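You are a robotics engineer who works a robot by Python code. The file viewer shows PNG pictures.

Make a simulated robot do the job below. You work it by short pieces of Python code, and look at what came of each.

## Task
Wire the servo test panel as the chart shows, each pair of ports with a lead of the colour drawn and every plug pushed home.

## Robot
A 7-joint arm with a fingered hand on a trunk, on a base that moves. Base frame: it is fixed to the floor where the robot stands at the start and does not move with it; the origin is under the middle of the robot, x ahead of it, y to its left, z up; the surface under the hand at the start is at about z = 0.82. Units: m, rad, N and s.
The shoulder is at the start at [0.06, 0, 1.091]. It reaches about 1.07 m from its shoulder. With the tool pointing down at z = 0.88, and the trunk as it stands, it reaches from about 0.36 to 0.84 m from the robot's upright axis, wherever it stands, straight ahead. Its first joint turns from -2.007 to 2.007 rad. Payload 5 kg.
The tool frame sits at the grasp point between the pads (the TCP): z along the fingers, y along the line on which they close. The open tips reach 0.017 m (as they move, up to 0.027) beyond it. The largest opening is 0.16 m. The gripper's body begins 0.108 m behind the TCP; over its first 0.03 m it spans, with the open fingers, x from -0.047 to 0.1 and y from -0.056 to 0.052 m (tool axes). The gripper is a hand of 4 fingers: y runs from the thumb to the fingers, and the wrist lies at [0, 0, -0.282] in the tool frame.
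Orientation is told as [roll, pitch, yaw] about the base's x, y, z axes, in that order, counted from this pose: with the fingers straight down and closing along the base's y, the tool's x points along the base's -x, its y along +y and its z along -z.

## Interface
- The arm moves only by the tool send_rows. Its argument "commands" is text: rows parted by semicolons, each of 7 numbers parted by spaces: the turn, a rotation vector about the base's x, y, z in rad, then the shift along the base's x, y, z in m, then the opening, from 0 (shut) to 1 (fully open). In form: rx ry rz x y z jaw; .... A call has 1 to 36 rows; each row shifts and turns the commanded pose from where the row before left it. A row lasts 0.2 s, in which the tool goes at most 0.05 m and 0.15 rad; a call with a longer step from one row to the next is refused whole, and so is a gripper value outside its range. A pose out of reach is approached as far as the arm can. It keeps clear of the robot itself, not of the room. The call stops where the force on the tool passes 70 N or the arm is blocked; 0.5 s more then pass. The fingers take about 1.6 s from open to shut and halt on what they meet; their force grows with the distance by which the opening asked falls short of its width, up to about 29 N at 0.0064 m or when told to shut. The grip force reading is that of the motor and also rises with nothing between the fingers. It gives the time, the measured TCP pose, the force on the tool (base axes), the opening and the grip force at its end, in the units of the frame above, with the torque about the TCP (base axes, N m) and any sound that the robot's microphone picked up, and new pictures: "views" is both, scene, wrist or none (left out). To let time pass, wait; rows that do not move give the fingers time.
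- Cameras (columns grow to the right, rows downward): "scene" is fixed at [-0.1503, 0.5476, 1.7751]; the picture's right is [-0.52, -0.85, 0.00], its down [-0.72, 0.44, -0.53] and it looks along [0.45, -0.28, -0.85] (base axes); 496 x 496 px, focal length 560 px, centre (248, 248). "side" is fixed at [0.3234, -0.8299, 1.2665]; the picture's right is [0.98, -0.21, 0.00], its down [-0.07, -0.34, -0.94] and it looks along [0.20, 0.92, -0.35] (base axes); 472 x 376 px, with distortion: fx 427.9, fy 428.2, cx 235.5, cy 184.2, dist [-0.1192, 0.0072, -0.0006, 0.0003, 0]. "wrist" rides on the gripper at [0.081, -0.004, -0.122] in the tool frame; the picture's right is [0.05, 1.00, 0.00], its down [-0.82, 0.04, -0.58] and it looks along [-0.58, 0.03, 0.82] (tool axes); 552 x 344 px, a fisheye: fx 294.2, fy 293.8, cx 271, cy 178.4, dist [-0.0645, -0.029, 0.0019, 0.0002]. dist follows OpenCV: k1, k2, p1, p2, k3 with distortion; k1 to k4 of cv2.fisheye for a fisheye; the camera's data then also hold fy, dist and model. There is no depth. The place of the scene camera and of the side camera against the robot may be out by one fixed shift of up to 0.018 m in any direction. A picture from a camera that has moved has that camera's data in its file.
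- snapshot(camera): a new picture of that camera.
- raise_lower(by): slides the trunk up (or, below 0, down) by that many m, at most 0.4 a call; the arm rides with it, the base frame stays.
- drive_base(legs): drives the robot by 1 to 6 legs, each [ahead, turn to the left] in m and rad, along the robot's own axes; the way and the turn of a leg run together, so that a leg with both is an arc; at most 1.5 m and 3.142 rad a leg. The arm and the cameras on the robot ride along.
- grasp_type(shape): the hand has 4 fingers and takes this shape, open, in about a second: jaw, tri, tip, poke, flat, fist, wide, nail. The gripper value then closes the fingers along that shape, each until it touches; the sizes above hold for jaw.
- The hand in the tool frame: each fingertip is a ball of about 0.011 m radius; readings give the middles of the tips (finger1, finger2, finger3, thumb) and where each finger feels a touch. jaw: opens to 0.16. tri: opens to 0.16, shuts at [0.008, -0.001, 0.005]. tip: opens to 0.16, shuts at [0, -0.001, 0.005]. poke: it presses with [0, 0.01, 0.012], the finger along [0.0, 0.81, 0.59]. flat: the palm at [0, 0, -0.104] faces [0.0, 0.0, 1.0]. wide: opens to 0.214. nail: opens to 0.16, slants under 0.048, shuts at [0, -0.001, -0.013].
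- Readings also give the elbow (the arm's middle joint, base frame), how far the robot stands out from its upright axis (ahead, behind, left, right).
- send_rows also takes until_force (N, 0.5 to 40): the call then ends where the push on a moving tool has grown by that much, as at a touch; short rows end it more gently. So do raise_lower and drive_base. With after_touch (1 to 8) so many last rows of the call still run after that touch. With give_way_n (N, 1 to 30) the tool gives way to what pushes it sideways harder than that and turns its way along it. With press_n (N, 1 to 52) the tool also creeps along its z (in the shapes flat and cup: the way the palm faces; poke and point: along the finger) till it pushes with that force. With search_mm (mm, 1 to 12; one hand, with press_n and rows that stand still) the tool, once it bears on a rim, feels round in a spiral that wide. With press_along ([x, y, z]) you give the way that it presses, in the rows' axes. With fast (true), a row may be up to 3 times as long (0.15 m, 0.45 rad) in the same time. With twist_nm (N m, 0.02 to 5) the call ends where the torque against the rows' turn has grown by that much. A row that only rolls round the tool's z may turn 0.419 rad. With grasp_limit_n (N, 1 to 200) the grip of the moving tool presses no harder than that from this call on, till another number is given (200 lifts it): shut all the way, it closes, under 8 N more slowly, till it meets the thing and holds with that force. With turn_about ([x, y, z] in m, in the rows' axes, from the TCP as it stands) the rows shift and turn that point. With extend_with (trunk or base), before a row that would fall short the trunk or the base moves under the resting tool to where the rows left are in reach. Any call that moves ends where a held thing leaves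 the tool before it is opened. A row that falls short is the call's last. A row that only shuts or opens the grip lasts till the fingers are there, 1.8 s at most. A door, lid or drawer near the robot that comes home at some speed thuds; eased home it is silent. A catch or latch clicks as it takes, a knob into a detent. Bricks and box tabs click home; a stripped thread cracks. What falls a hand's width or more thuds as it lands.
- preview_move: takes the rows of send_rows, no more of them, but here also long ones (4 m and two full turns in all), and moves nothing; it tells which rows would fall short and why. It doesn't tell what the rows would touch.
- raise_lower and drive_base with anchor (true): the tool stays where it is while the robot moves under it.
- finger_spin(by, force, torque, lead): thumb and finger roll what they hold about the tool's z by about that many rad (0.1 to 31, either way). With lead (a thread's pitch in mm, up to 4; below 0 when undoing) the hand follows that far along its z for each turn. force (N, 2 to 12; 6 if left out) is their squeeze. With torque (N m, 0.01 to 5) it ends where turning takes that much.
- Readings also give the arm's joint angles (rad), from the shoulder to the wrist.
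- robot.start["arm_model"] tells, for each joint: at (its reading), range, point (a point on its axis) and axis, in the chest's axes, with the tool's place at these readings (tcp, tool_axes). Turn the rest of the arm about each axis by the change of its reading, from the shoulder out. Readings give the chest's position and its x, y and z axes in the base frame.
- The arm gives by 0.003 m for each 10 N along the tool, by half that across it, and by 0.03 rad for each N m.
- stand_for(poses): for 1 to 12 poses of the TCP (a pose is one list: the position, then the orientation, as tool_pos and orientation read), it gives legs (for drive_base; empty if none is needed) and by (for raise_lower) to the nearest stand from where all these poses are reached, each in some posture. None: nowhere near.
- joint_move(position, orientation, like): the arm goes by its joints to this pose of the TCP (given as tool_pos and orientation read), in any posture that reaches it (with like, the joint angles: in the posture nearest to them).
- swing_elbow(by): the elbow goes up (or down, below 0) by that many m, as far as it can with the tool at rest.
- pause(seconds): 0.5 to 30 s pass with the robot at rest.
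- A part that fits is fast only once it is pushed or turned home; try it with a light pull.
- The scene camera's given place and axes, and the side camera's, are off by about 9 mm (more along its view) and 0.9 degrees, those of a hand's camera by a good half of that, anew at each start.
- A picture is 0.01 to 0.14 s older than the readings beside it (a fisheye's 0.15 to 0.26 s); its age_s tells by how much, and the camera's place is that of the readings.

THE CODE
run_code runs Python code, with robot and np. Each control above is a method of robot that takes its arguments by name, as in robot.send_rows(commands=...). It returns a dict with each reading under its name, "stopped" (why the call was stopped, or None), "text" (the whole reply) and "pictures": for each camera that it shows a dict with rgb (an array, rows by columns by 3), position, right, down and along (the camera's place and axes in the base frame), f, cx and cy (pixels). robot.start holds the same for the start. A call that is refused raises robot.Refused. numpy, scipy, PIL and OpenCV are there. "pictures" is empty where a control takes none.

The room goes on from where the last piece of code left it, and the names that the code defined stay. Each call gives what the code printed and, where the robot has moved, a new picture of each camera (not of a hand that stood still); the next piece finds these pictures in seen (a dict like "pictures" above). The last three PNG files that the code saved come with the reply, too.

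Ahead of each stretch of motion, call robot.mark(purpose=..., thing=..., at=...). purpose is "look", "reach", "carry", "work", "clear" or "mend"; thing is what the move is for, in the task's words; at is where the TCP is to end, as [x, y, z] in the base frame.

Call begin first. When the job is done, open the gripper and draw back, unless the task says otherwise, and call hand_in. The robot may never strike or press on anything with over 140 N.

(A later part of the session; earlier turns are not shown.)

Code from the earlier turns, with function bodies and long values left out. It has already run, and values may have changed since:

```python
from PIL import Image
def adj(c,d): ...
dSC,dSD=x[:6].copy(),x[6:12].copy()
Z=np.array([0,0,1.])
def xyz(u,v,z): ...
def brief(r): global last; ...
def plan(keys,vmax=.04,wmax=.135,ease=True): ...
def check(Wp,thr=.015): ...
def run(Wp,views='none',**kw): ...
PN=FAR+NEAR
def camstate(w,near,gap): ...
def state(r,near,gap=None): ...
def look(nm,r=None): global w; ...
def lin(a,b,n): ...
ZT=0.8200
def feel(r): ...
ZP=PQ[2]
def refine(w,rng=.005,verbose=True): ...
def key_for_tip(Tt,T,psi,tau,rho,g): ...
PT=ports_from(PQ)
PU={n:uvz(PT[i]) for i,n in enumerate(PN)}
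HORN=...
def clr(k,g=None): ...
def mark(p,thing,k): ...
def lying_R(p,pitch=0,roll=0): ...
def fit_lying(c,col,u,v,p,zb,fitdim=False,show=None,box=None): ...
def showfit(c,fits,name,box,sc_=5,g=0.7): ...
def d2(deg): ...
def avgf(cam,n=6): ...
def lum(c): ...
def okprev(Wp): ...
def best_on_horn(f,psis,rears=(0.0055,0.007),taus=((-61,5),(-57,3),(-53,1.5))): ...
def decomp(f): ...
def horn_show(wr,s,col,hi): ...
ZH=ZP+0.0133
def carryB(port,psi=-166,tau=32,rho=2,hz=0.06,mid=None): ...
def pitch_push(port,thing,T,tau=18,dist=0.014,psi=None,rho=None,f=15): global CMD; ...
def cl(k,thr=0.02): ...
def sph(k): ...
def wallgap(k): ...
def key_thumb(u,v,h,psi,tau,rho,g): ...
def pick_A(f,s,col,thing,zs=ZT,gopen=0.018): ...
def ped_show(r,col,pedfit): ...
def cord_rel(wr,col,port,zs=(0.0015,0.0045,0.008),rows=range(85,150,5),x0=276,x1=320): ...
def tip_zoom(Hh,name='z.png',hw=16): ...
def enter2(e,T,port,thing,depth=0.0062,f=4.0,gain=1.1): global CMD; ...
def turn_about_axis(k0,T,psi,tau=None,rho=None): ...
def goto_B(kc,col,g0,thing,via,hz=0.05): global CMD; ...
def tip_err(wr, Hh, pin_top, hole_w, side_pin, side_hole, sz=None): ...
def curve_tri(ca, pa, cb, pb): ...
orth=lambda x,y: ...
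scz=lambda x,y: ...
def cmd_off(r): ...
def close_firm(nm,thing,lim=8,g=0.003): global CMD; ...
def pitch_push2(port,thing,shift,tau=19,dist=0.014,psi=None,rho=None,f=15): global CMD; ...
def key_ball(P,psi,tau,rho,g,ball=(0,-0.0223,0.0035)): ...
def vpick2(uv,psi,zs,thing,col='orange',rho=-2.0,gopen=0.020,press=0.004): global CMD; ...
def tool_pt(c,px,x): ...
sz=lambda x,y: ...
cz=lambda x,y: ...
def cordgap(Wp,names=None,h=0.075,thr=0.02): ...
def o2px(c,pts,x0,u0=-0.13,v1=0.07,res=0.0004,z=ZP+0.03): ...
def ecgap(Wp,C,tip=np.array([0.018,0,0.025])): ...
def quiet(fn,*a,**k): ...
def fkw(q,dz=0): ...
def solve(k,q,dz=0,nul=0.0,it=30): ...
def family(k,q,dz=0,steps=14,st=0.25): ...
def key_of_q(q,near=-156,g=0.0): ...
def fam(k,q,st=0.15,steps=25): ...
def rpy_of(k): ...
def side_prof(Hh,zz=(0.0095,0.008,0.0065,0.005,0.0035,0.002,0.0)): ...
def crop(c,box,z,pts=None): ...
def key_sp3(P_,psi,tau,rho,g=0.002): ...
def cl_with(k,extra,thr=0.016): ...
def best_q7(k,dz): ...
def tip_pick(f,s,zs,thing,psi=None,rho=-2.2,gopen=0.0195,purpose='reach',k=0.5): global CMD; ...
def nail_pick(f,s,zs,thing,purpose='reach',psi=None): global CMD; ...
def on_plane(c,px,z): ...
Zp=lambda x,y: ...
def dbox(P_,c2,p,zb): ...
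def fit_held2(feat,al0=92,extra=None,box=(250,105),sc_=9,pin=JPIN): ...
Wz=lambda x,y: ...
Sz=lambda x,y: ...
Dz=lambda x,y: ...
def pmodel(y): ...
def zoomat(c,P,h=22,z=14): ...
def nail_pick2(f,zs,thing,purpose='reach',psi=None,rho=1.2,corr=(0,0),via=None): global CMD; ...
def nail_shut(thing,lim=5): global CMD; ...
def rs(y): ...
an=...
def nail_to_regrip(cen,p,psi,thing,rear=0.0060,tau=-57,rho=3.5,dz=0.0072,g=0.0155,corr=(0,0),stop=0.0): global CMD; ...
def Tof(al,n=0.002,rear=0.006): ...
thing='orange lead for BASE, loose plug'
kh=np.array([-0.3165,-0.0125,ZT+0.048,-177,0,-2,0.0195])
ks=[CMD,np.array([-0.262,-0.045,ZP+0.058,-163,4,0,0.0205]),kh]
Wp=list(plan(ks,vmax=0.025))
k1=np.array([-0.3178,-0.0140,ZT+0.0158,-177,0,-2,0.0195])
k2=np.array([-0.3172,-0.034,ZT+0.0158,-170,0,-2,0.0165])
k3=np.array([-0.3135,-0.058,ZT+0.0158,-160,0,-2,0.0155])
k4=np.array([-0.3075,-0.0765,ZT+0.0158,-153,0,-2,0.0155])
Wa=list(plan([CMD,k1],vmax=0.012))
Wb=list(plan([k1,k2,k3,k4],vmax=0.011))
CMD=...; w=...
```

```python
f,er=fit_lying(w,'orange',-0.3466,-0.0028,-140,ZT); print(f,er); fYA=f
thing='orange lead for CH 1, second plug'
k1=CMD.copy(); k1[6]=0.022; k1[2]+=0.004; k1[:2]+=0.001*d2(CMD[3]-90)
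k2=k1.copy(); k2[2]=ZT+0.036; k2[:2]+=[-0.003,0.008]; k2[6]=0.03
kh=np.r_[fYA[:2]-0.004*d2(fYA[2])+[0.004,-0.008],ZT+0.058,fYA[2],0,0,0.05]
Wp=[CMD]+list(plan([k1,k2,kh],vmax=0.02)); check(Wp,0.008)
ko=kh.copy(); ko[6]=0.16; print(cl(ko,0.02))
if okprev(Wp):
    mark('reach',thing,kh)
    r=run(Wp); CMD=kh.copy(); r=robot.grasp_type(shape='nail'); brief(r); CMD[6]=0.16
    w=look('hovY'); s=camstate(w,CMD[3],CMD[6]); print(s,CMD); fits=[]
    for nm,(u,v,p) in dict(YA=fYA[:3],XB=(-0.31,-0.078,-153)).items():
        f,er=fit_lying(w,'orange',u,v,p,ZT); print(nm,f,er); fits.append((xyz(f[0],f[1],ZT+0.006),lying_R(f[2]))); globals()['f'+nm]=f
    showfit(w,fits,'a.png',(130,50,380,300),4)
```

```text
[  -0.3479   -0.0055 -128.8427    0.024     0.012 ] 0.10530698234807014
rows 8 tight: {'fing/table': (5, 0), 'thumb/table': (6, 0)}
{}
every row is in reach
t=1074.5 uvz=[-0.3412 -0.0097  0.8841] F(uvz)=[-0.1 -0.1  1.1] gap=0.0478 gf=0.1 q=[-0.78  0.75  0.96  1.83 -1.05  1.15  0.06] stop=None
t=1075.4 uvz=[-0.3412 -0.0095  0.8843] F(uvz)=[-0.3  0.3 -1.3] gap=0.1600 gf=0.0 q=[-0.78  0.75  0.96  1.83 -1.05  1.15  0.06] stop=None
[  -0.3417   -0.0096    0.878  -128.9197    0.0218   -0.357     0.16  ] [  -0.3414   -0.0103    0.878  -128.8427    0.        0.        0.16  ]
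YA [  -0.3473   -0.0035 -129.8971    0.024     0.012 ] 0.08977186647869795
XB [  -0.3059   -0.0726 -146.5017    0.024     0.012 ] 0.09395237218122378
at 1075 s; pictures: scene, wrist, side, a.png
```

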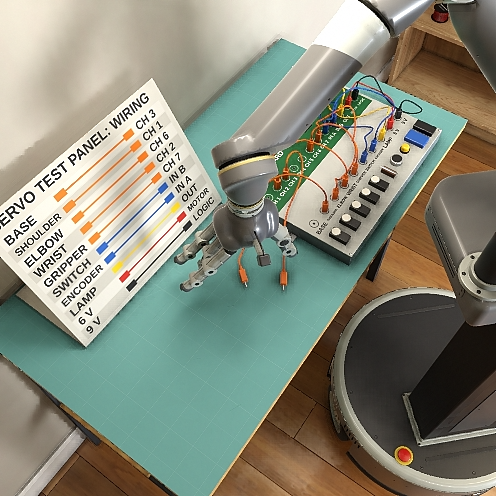

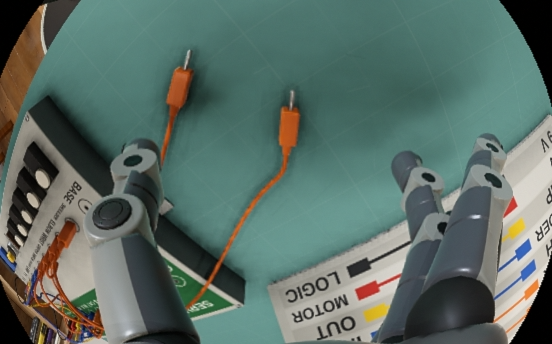

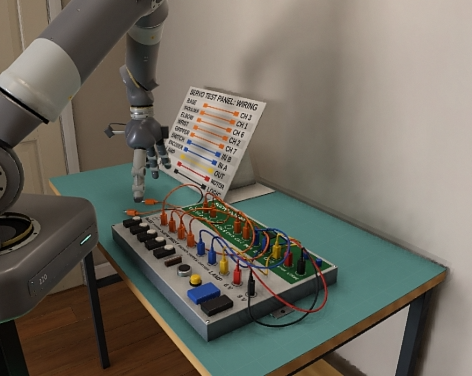

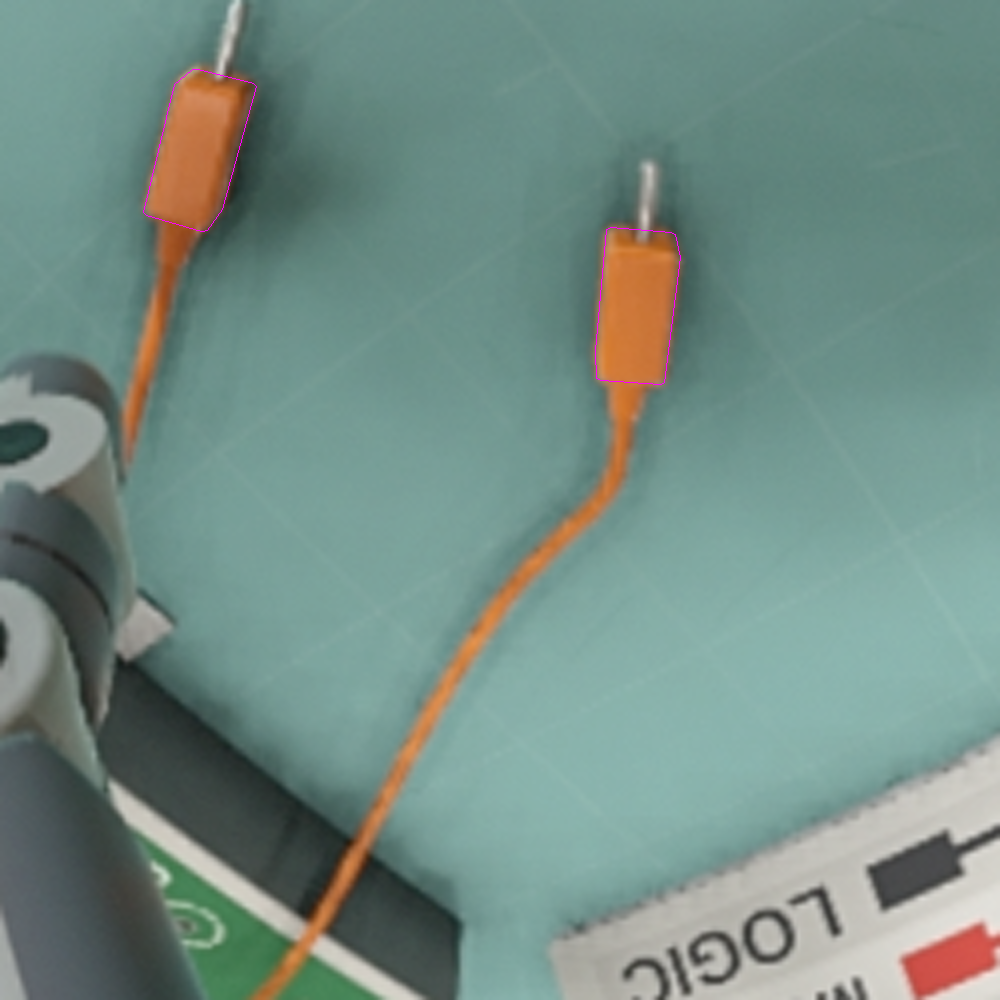

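```python
CMD[6]=0.021
km=np.r_[fYA[:2]+[0.002,-0.002],ZT+0.042,fYA[2],0,0.2,0.021]
def nail_pick3(f,zs,thing,via,rho=0.3,corr=(0,0)):
    global CMD
    psi=f[2]+360*np.round((CMD[3]-f[2])/360)
    uv=f[:2]+0.0012*d2(psi)+np.array(corr)
    k0=np.array([uv[0],uv[1],zs+0.026,psi,0,rho,0.021]); k1=k0.copy(); k1[2]=zs+0.000; k2=k0.copy(); k2[2]=zs-0.0115
    Wp=list(plan([CMD]+via+[k0,k1],vmax=0.0065,wmax=0.12)); W2=list(lin(k1,k2,5))
    if not okprev(Wp+W2[1:]): return None
    mark('reach',thing,k2)
    r=run(Wp,views='none'); CMD=k1.copy()
    r=run(W2,until_force=4,views='wrist'); CMD=k2.copy(); feel(r)
    if r['stopped']: CMD[:3]+=cmd_off(r)
    w=look('n0',r); s=camstate(w,CMD[3],CMD[6]); print('cam',s,'CMD',CMD)
    fg,er=fit_lying(w,'orange',f[0],f[1],f[2],s[2]+0.006); print(fg,er)
    off=np.array([(fg[:2]-s[:2])@d2(s[3]),(fg[:2]-s[:2])@d2(s[3]+90),(fg[2]-s[3]+180)%360-180]); print('off',off)
    showfit(w,[[xyz(fg[0],fg[1],s[2]+0.006+0.006),lying_R(fg[2])]],'w0.png',(190,90,370,230),5)
    return r,off,er
r,off,er=nail_pick3(fYA,ZT,thing,[km],corr=(0.0002,-0.0005))
if abs(off[0])<0.004 and abs(off[1])<0.0042 and abs(off[2])<10 and r['finger_gap']<0.025:
    r,off=nail_shut(thing,lim=5)
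```

```text
every row is in reach
t=1078.1 uvz=[-0.3459 -0.0046  0.825 ] F(uvz)=[ 0.3 -0.5  0.3] gap=0.0258 gf=0.2 q=[-0.84  0.84  0.89  1.82 -1.12  1.05  0.17] stop=None
t=1079.5 uvz=[-0.3473 -0.0031  0.8181] F(uvz)=[1.  0.6 1.7] gap=0.0213 gf=0.1 q=[-0.85  0.86  0.88  1.82 -1.12  1.04  0.18] stop=stopped in row 5: the force on the tool changed by as much as was asked; the commanded pose now lies on the row's line, as far along as the tool got
['moment: [-0.01, 0.01, 0.0]', 'fingertips: [[0.0298, 0.1232, -0.0137], [-0.0005, 0.0207, -0.012], [-0.0297, 0.1223, -0.0118], [-0.0006, -0.0225, -0.0141]]', 'touch: [-, -, -, [0.0002, -0.0229, -0.0013]]', "joints allow a turn about the tool's z of: [3.665, -3.142]"]
cam [  -0.349    -0.0035    0.8131 -129.6581    0.1528    0.0153    0.021 ] CMD [  -0.3487   -0.005     0.8125 -129.8971    0.        0.3       0.021 ]
[  -0.3473   -0.0033 -129.2835    0.024     0.012 ] 0.12747104765956901
off [-0.0012  0.0012  0.3746]
t=1081.0 uvz=[-0.3485 -0.002   0.8194] F(uvz)=[-2.5  1.3  4.6] gap=0.0094 gf=5.2 q=[-0.84  0.85  0.88  1.83 -1.13  1.02  0.19] stop=None
['moment: [0.54, -0.14, -0.04]', 'fingertips: [[0.0308, 0.116, -0.0087], [0.0006, 0.0143, -0.0116], [-0.0305, 0.117, -0.0082], [0.0, -0.018, -0.0148]]', 'touch: [[0.0299, 0.1163, 0.0007], [-0.0001, 0.0051, -0.0122], [-0.0301, 0.1159, 0.0005], [0.0003, -0.0063, -0.0144]]', "joints allow a turn about the tool's z of: [3.665, -3.142]"]
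cmd off [ 0.0002  0.0007 -0.0009] state [  -0.3495   -0.0027    0.8144 -129.802     0.2292    0.9167    0.0094]
[  -0.3509   -0.0013    0.8144 -129.6529    0.1336    1.0114    0.    ]
[  -0.3493   -0.0014 -126.9168    0.024     0.012 ] 0.19814356033862005
off [-0.0009  0.0013  2.7361]
at 1081 s; pictures: scene, wrist, side, w0.png, w.png
```

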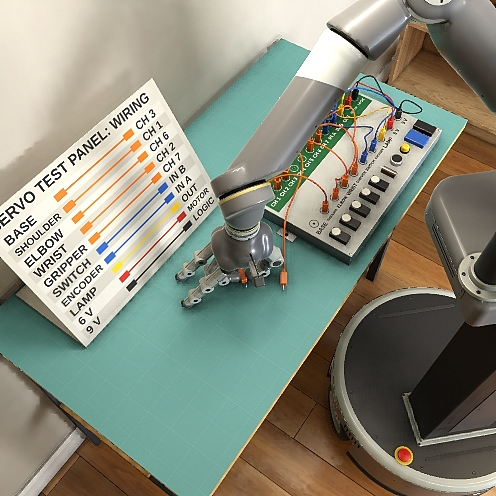

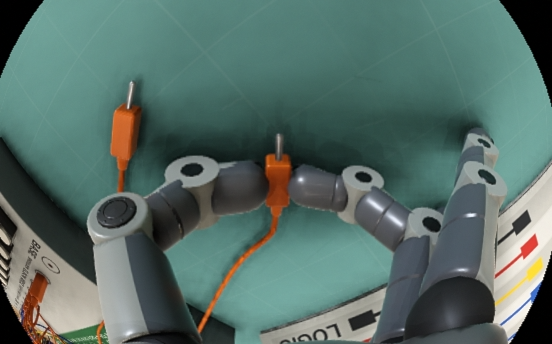

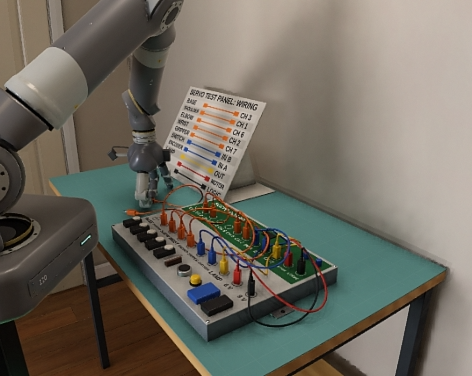

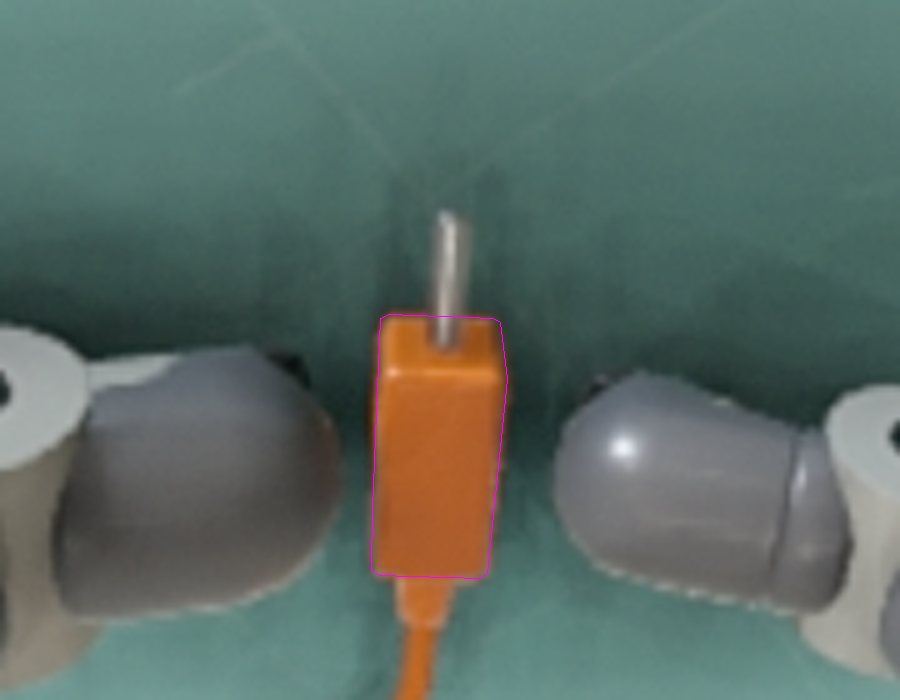

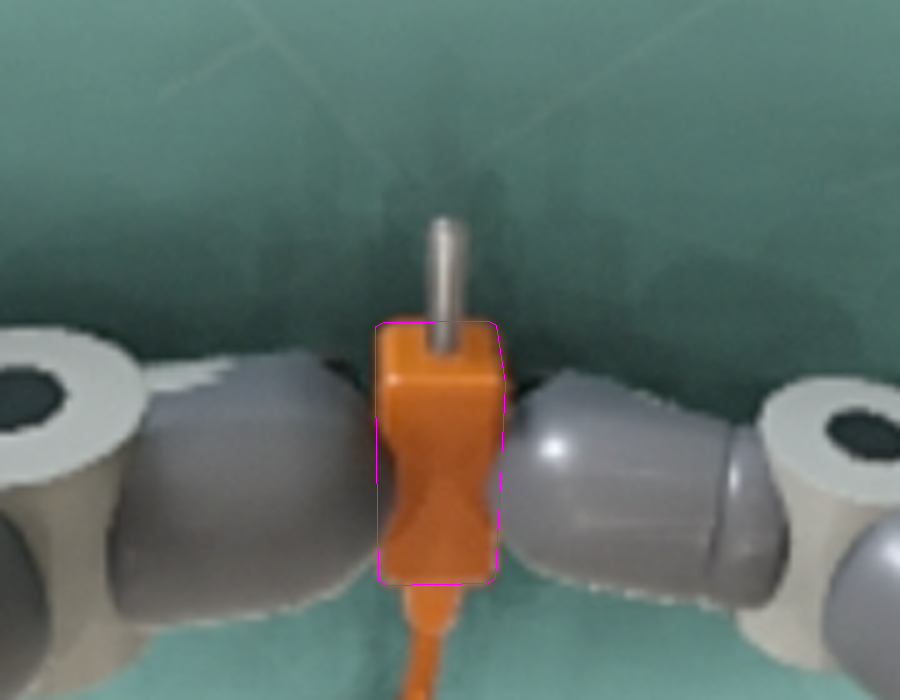

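```python
for psi in (-30,-40,-50,-58):
    b=best_on_horn(np.r_[HORN[0][:2],psi],[psi],rears=(0.0062,),taus=((-60,5),(-57,2)))
    for x in b:
        if x[4]==0:
            k=np.r_[x[7],ZP+x[1],psi,x[5],x[6],0.0148]; print(psi,x[1],x[5],x[6],clr(k),cl(k,0.012),end=' '); cordgap([k],h=0.08,thr=0.012)
psi=-67
uv=HORN[0][:2]+0.0016*d2(psi)-0.0008*d2(psi+90)
k1=CMD.copy(); k1[2]+=0.004; k2=CMD.copy(); k2[2]+=0.011; k2[5]=2; k3=CMD.copy(); k3[2]+=0.020; k3[5]=3; k3[:2]+=[0.001,-0.002]
ks=[k3,np.array([-0.330,-0.030,ZT+0.040,-121,0,2,0]),np.array([-0.262,-0.090,ZH+0.007,-96,0,0,0]),np.array([-0.196,-0.122,ZH+0.006,-74,0,-2,0]),np.r_[uv,ZH-0.0012,psi,0,-2,0]]
Wp=[CMD,k1,k2]+list(plan(ks,vmax=0.017,wmax=0.12)); print(len(Wp))
kr=np.r_[HORN[0][:2]-0.006*d2(-45),ZH+0.007,-45,-57,3,0.015]
print(okprev(Wp),okprev(list(plan([CMD]+ks[1:]+[kr],vmax=0.045,wmax=0.145))))
```

```text
-30 0.0214 -60 5 {'th': (1.2, 0), 'fi': (0.4, 0), 'nail': (3.7, 0), 'sp': (3.4, 0)} {'fing/panel': 11, 'fing/servos': 2, 'thumb/panel': 8, 'thumb/servos': 1} cords: {}
-30 0.023 -57 2 {'th': (3.1, 0), 'fi': (1.1, 0), 'nail': (6.3, 0), 'sp': (0.1, 0)} {'fing/servos': 2, 'thumb/panel': 11, 'thumb/servos': 3} cords: {}
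-40 0.0214 -60 5 {'th': (0.6, 0), 'fi': (1.0, 0), 'nail': (3.7, 0), 'sp': (3.4, 0)} {'fing/panel': 11, 'fing/servos': 2, 'thumb/panel': 8, 'thumb/servos': 0} cords: {}
-40 0.023 -57 2 {'th': (2.7, 0), 'fi': (1.7, 0), 'nail': (6.3, 0), 'sp': (0.1, 0)} {'fing/servos': 3, 'thumb/panel': 11, 'thumb/servos': 3} cords: {}
-50 0.023 -57 2 {'th': (1.9, 0), 'fi': (1.9, 0), 'nail': (6.3, 0), 'sp': (0.1, 0)} {'fing/servos': 3, 'thumb/panel': 11, 'thumb/servos': 2} cords: {}
-50 0.0224 -60 5 {'th': (0.5, 0), 'fi': (2.1, 0), 'nail': (4.7, 0), 'sp': (4.4, 0)} {'fing/servos': 4, 'thumb/panel': 9, 'thumb/servos': 0} cords: {}
-58 0.023 -57 2 {'th': (1.3, 0), 'fi': (1.9, 0), 'nail': (6.3, 0), 'sp': (0.1, 0)} {'fing/servos': 4, 'thumb/panel': 11, 'thumb/servos': 1, 'thd/SHOULDER': 8} cords: {}
-58 0.023 -60 5 {'th': (0.3, 0), 'fi': (2.5, 0), 'nail': (5.3, 0), 'sp': (5.0, 0)} {'fing/servos': 4, 'thumb/panel': 10, 'thumb/servos': 0, 'thd/SHOULDER': 8, 'thk/SHOULDER': 11} cords: {}
20
every row is in reach
every row is in reach
True True
at 1081 s; pictures: scene, wrist, side
```

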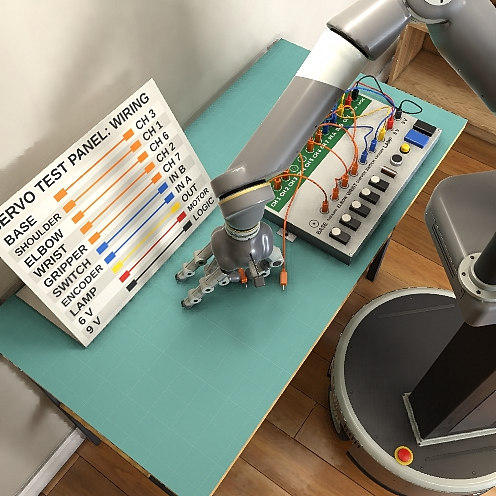

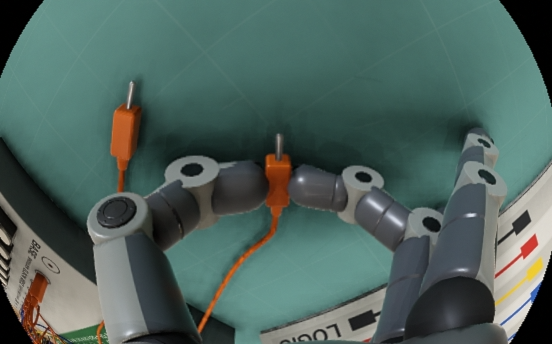

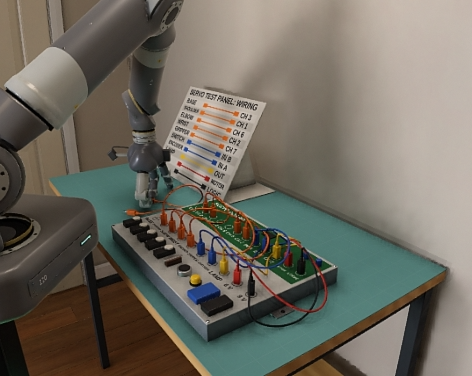

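```python
mark('carry',thing,ks[-1])
r=run(Wp+[ks[-1]],views='wrist'); feel(r)
if not r['stopped']: CMD=ks[-1].copy()
w=look('horn',r); wr,ob=refine(w); s=camstate(wr,CMD[3],CMD[6]); print(s,CMD)
Image.fromarray(crop(wr,(190,90,370,260),5,[xyz(HORN[0][0]+0.0085*np.cos(a),HORN[0][1]+0.0085*np.sin(a),ZH) for a in an])).save('w.png')
sd=avgf('side',6); Image.fromarray(crop(sd,(100,165,230,250),8)).save('a.png')
```

```text
t=1085.2 uvz=[-0.1768 -0.1101  0.8744] F(uvz)=[-0.2 -1.1  0.6] gap=0.0080 gf=4.8 q=[-0.18  0.58  1.33  2.38 -1.13  0.97 -0.87] stop=None
['moment: [0.02, 0.02, 0.0]', 'fingertips: [[0.0297, 0.1049, -0.0003], [-0.0001, 0.0127, -0.0122], [-0.0309, 0.0994, 0.0022], [-0.0005, -0.0179, -0.0138]]', 'touch: [-, [-0.0009, 0.0047, -0.0113], -, [0.0006, -0.0065, -0.0134]]', "joints allow a turn about the tool's z of: [4.363, -2.094]"]
rings ['CH1', 'CH5', 'CH6', 'CH7', 'ELBOW', 'WRIST', 'GRIPPER', 'SWITCH'] d [-0.8  0.2  2.6 -4.   1.8 -6.8] rms 0.07
[ -0.1769  -0.1119   0.8718 -67.8675  -0.4234  -2.244    0.    ] [ -0.1762  -0.111    0.8686 -67.       0.      -2.       0.    ]
at 1085 s; pictures: scene, wrist, side, w.png, a.png
```

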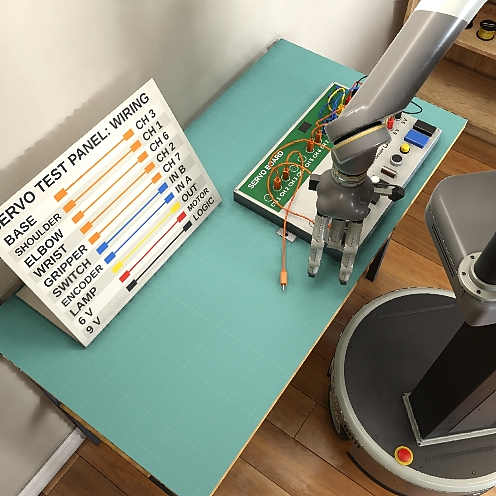

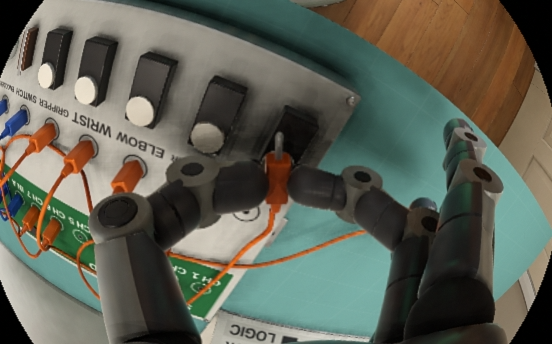

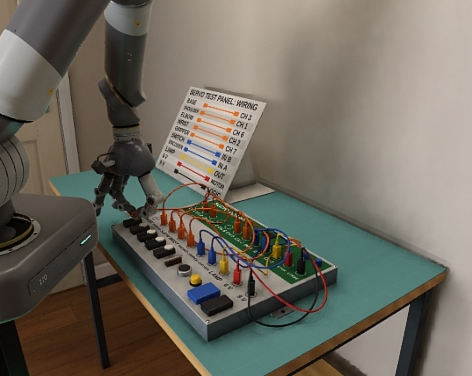

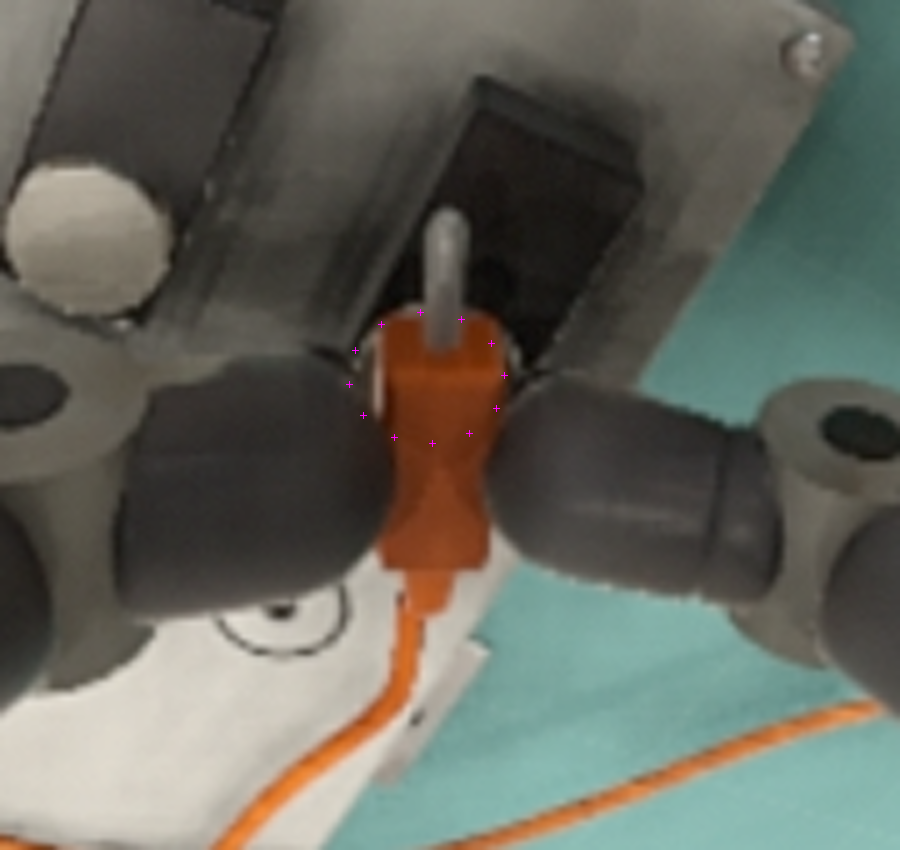

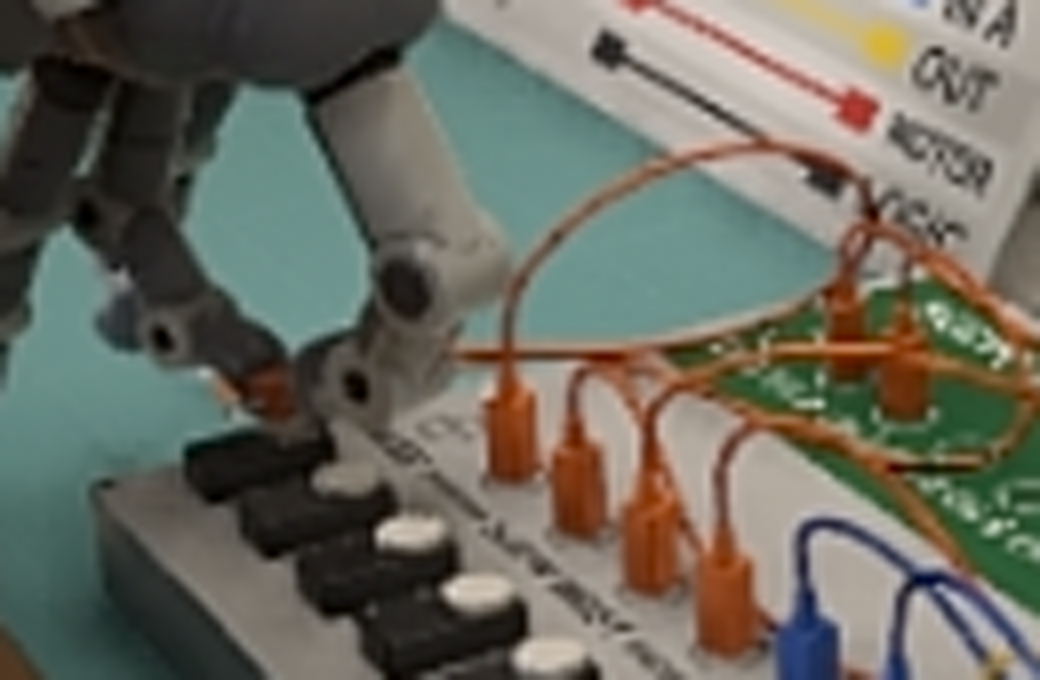

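```python
k1=CMD.copy(); k1[2]-=0.002; k2=CMD.copy(); k2[2]-=0.009; k2[5]=-1.2
mark('carry',thing,k2)
r=run([CMD]+list(lin(k1,k2,6)),until_force=1.8,views='wrist'); CMD=k2.copy(); feel(r)
if r['stopped']: CMD[:3]+=cmd_off(r)
w=look('sd',r); wr,ob=refine(w); s=camstate(wr,CMD[3],CMD[6]); print(s,state(r,CMD[3]),CMD,'key z - ZH mm',(s[2]-ZH)*1000)
Image.fromarray(crop(wr,(190,90,370,260),5,[xyz(HORN[0][0]+0.0085*np.cos(a),HORN[0][1]+0.0085*np.sin(a),ZH) for a in an])).save('w.png')
sd=avgf('side',6); Image.fromarray(crop(sd,(110,195,170,240),16)).save('a.png')
```

```text
t=1086.8 uvz=[-0.1772 -0.1105  0.869 ] F(uvz)=[-0.1  0.5  1.1] gap=0.0081 gf=5.4 q=[-0.19  0.59  1.32  2.39 -1.14  0.96 -0.86] stop=stopped in row 5: the force on the tool changed by as much as was asked; the commanded pose now lies on the row's line, as far along as the tool got
['moment: [0.0, 0.01, 0.01]', 'fingertips: [[0.0297, 0.1049, -0.0003], [-0.0001, 0.0127, -0.0122], [-0.0309, 0.0994, 0.0022], [-0.0005, -0.0179, -0.0138]]', 'touch: [-, [0.0, 0.0049, -0.0121], -, [0.0005, -0.0071, -0.0129]]', "joints allow a turn about the tool's z of: [4.363, -2.094]"]
rings ['CH1', 'CH5', 'CH6', 'BASE', 'ELBOW', 'WRIST', 'GRIPPER', 'SWITCH'] d [-0.7  0.6  2.  -4.3  4.1 -2.8] rms 0.11
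[ -0.1767  -0.1104   0.8662 -67.4304  -0.1991  -2.0535   0.    ] [ -0.1767  -0.1116   0.864  -67.296   -0.      -2.0626   0.0081] [ -0.1768  -0.1115   0.8638 -67.       0.      -1.2      0.    ] key z - ZH mm -3.5556432981550534
at 1087 s; pictures: scene, wrist, side, w.png, a.png
```

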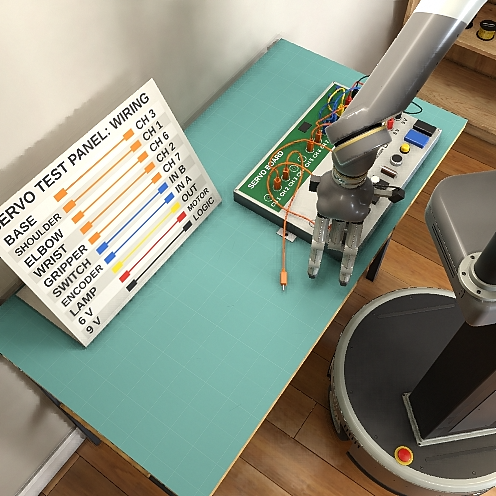

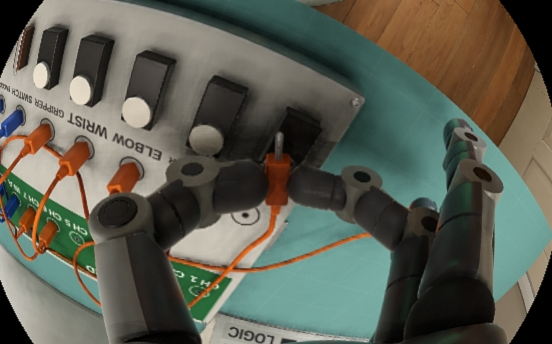

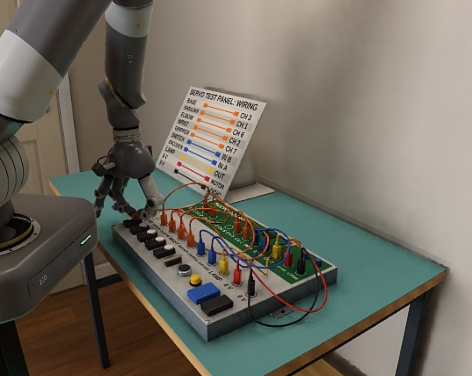

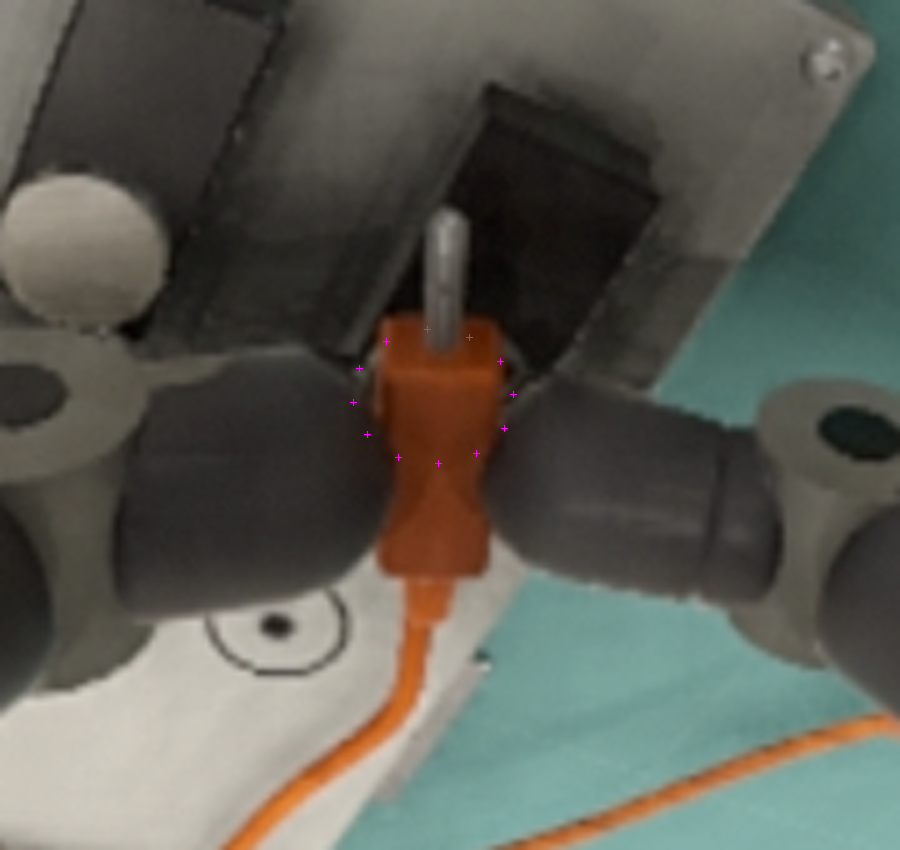

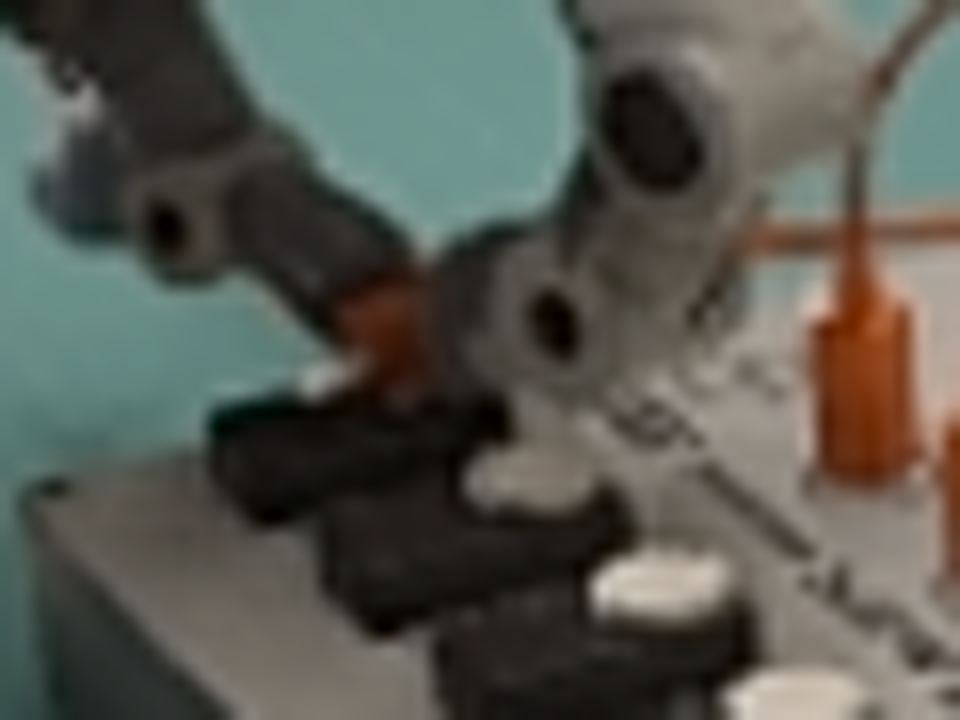

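```python
k0=CMD.copy(); k0[:2]+=0.0013*d2(CMD[3]); k0[2]+=0.0003
ka=k0.copy(); ka[6]=0.0135; kb=k0.copy(); kb[6]=0.019; kb[2]+=0.001
mark('clear',thing,kb)
r=run([CMD,k0,k0,ka,kb,kb],views='wrist'); CMD=kb.copy(); feel(r)
w=look('rel',r); wr,ob=refine(w); s=camstate(wr,CMD[3],CMD[6]); print(s)
fc,er=fit_lying(wr,'orange',HORN[0][0],HORN[0][1],-62,ZH); print(fc,er,(fc[:2]-HORN[0][:2])*1000)
showfit(wr,[[xyz(fc[0],fc[1],ZH+0.006),lying_R(fc[2])]],'w.png',(190,90,370,260),5)
```

```text
t=1088.6 uvz=[-0.1777 -0.1106  0.8703] F(uvz)=[-0.1  0.   0. ] gap=0.0187 gf=0.1 q=[-0.19  0.58  1.32  2.39 -1.13  0.96 -0.86] stop=None
['moment: [0.0, -0.03, 0.01]', 'fingertips: [[0.0307, 0.1228, -0.0135], [-0.0002, 0.02, -0.0121], [-0.0296, 0.1232, -0.0137], [-0.0002, -0.0225, -0.0136]]', "joints allow a turn about the tool's z of: [4.363, -2.094]"]
rings ['CH1', 'CH5', 'CH6', 'BASE', 'ELBOW', 'WRIST', 'GRIPPER', 'SWITCH'] d [ 1.6 -0.4  1.4 -3.   1.6 -2.3] rms 0.11
[ -0.1755  -0.1108   0.8672 -67.3834  -0.1419  -1.9194   0.019 ]
[ -0.1761  -0.1058 -57.2987   0.024    0.012 ] 0.19930624591289592 [-0.0256  3.4343]
at 1089 s; pictures: scene, wrist, side, w.png
```

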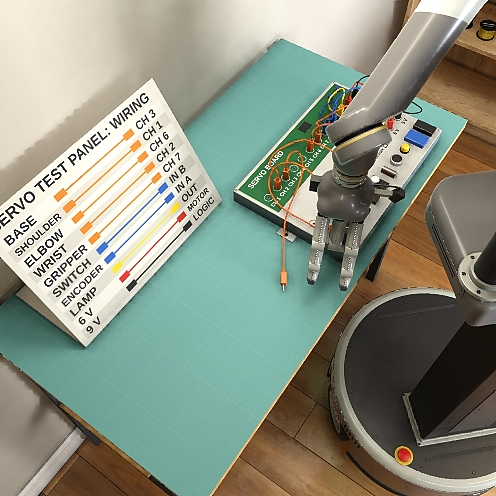

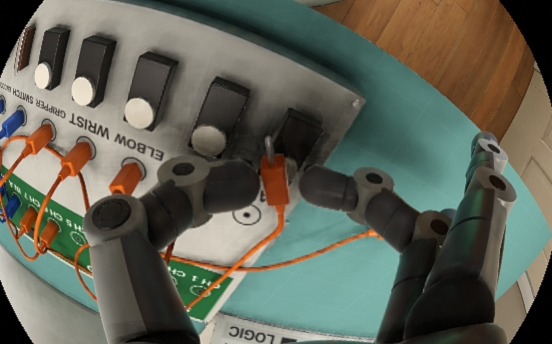

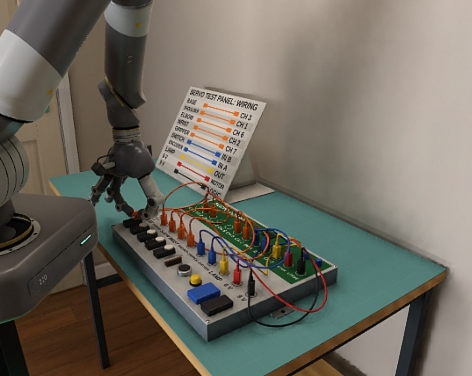

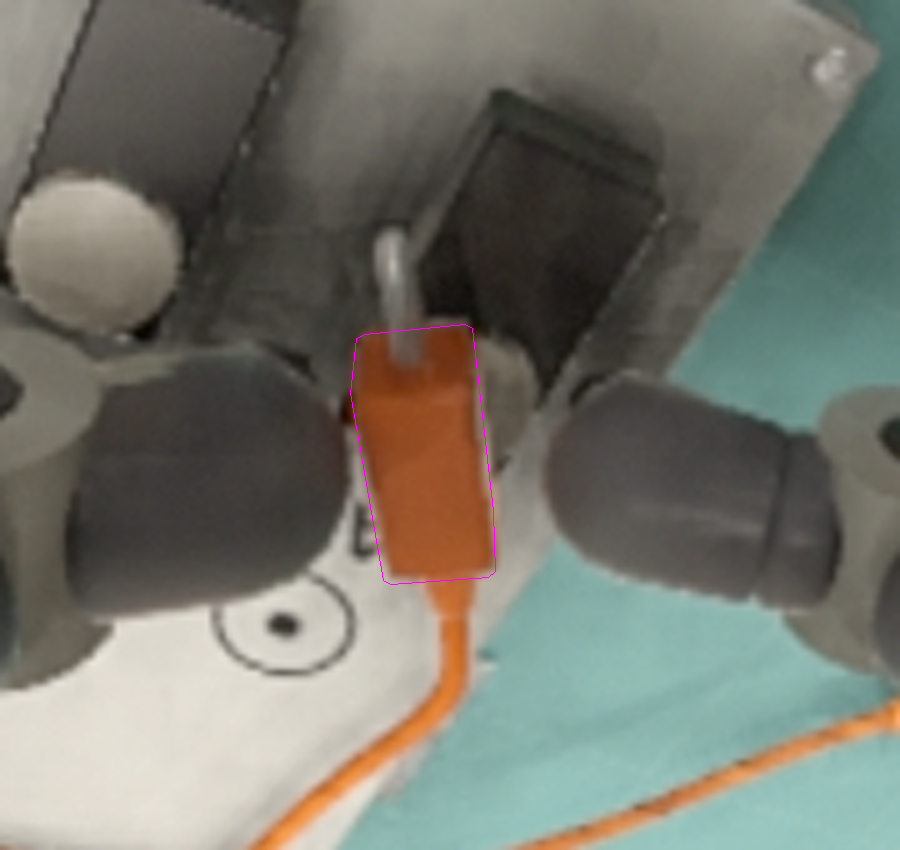

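```python
k1=CMD.copy(); k1[2]+=0.014; k1[6]=0.025; k1[:2]+=0.0012*d2(CMD[3]+90)
k2=np.array([-0.184,-0.108,ZP+0.070,-68,-14,1,0.04])
Wa=list(plan([CMD,k1,k2],vmax=0.016,wmax=0.13)); ko=k2.copy(); ko[6]=0.16
print(cl(ko,0.03)); cordgap([np.r_[k2[:6],g_] for g_ in (0.04,0.08,0.12,0.16)],h=0.06,thr=0.03)
if okprev(Wa):
    mark('clear',thing,k2); r=run(Wa); CMD=k2.copy(); feel(r)
    r=robot.grasp_type(shape='tip'); brief(r); CMD=ko.copy()
    w=look('top'); wr,ob=refine(w); fc,er=fit_lying(wr,'orange',fc[0],fc[1],fc[2],ZH); print('plug now',fc[:3],er)
    im=crop(wr,(130,40,430,330),3,[xyz(HORN[0][0]+0.0085*np.cos(a),HORN[0][1]+0.0085*np.sin(a),ZH) for a in an]); Image.fromarray(im).save('w.png')
    sd=adj(avgf('side',8),dSD); sc=adj(avgf('scene',6),dSC)
    Image.fromarray(crop(sd,(110,150,235,250),8)).save('a.png'); Image.fromarray(crop(sc,(220,140,370,300),6)).save('b.png')
```

```text
{'thumb/ELBOW': 25}
cords: {'thumb/ELBOW': (4, 3), 'thumb/SHOULDER': (16, 2), 'thd/ELBOW': (16, 3), 'thd/SHOULDER': (22, 1)}
every row is in reach
t=1090.3 uvz=[-0.1839 -0.1051  0.9309] F(uvz)=[0.1 0.7 0.2] gap=0.0371 gf=0.1 q=[-0.22  0.65  1.34  2.14 -0.98  1.38 -1.24] stop=None
['moment: [0.02, -0.01, 0.0]', 'fingertips: [[0.0307, 0.1228, -0.0135], [-0.0002, 0.0307, -0.0122], [-0.0302, 0.1245, -0.0152], [0.0, -0.0324, -0.0141]]', "joints allow a turn about the tool's z of: [4.712, -1.92]"]
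t=1091.2 uvz=[-0.1834 -0.1047  0.9325] F(uvz)=[-0.1  0.   0. ] gap=0.1600 gf=0.1 q=[-0.22  0.65  1.34  2.14 -0.98  1.38 -1.24] stop=None
rings ['CH1', 'CH2', 'CH6', 'INA', 'BASE', 'SHOULDER', 'WRIST', 'GRIPPER', 'SWITCH', 'ENCODER'] d [ 2.5  1.2  1.5 -2.2  3.1 -1.8] rms 0.11
plug now [ -0.1759  -0.1067 -56.7634] 0.10032112391512138
at 1091 s; pictures: scene, wrist, side, w.png, a.png, b.png
```

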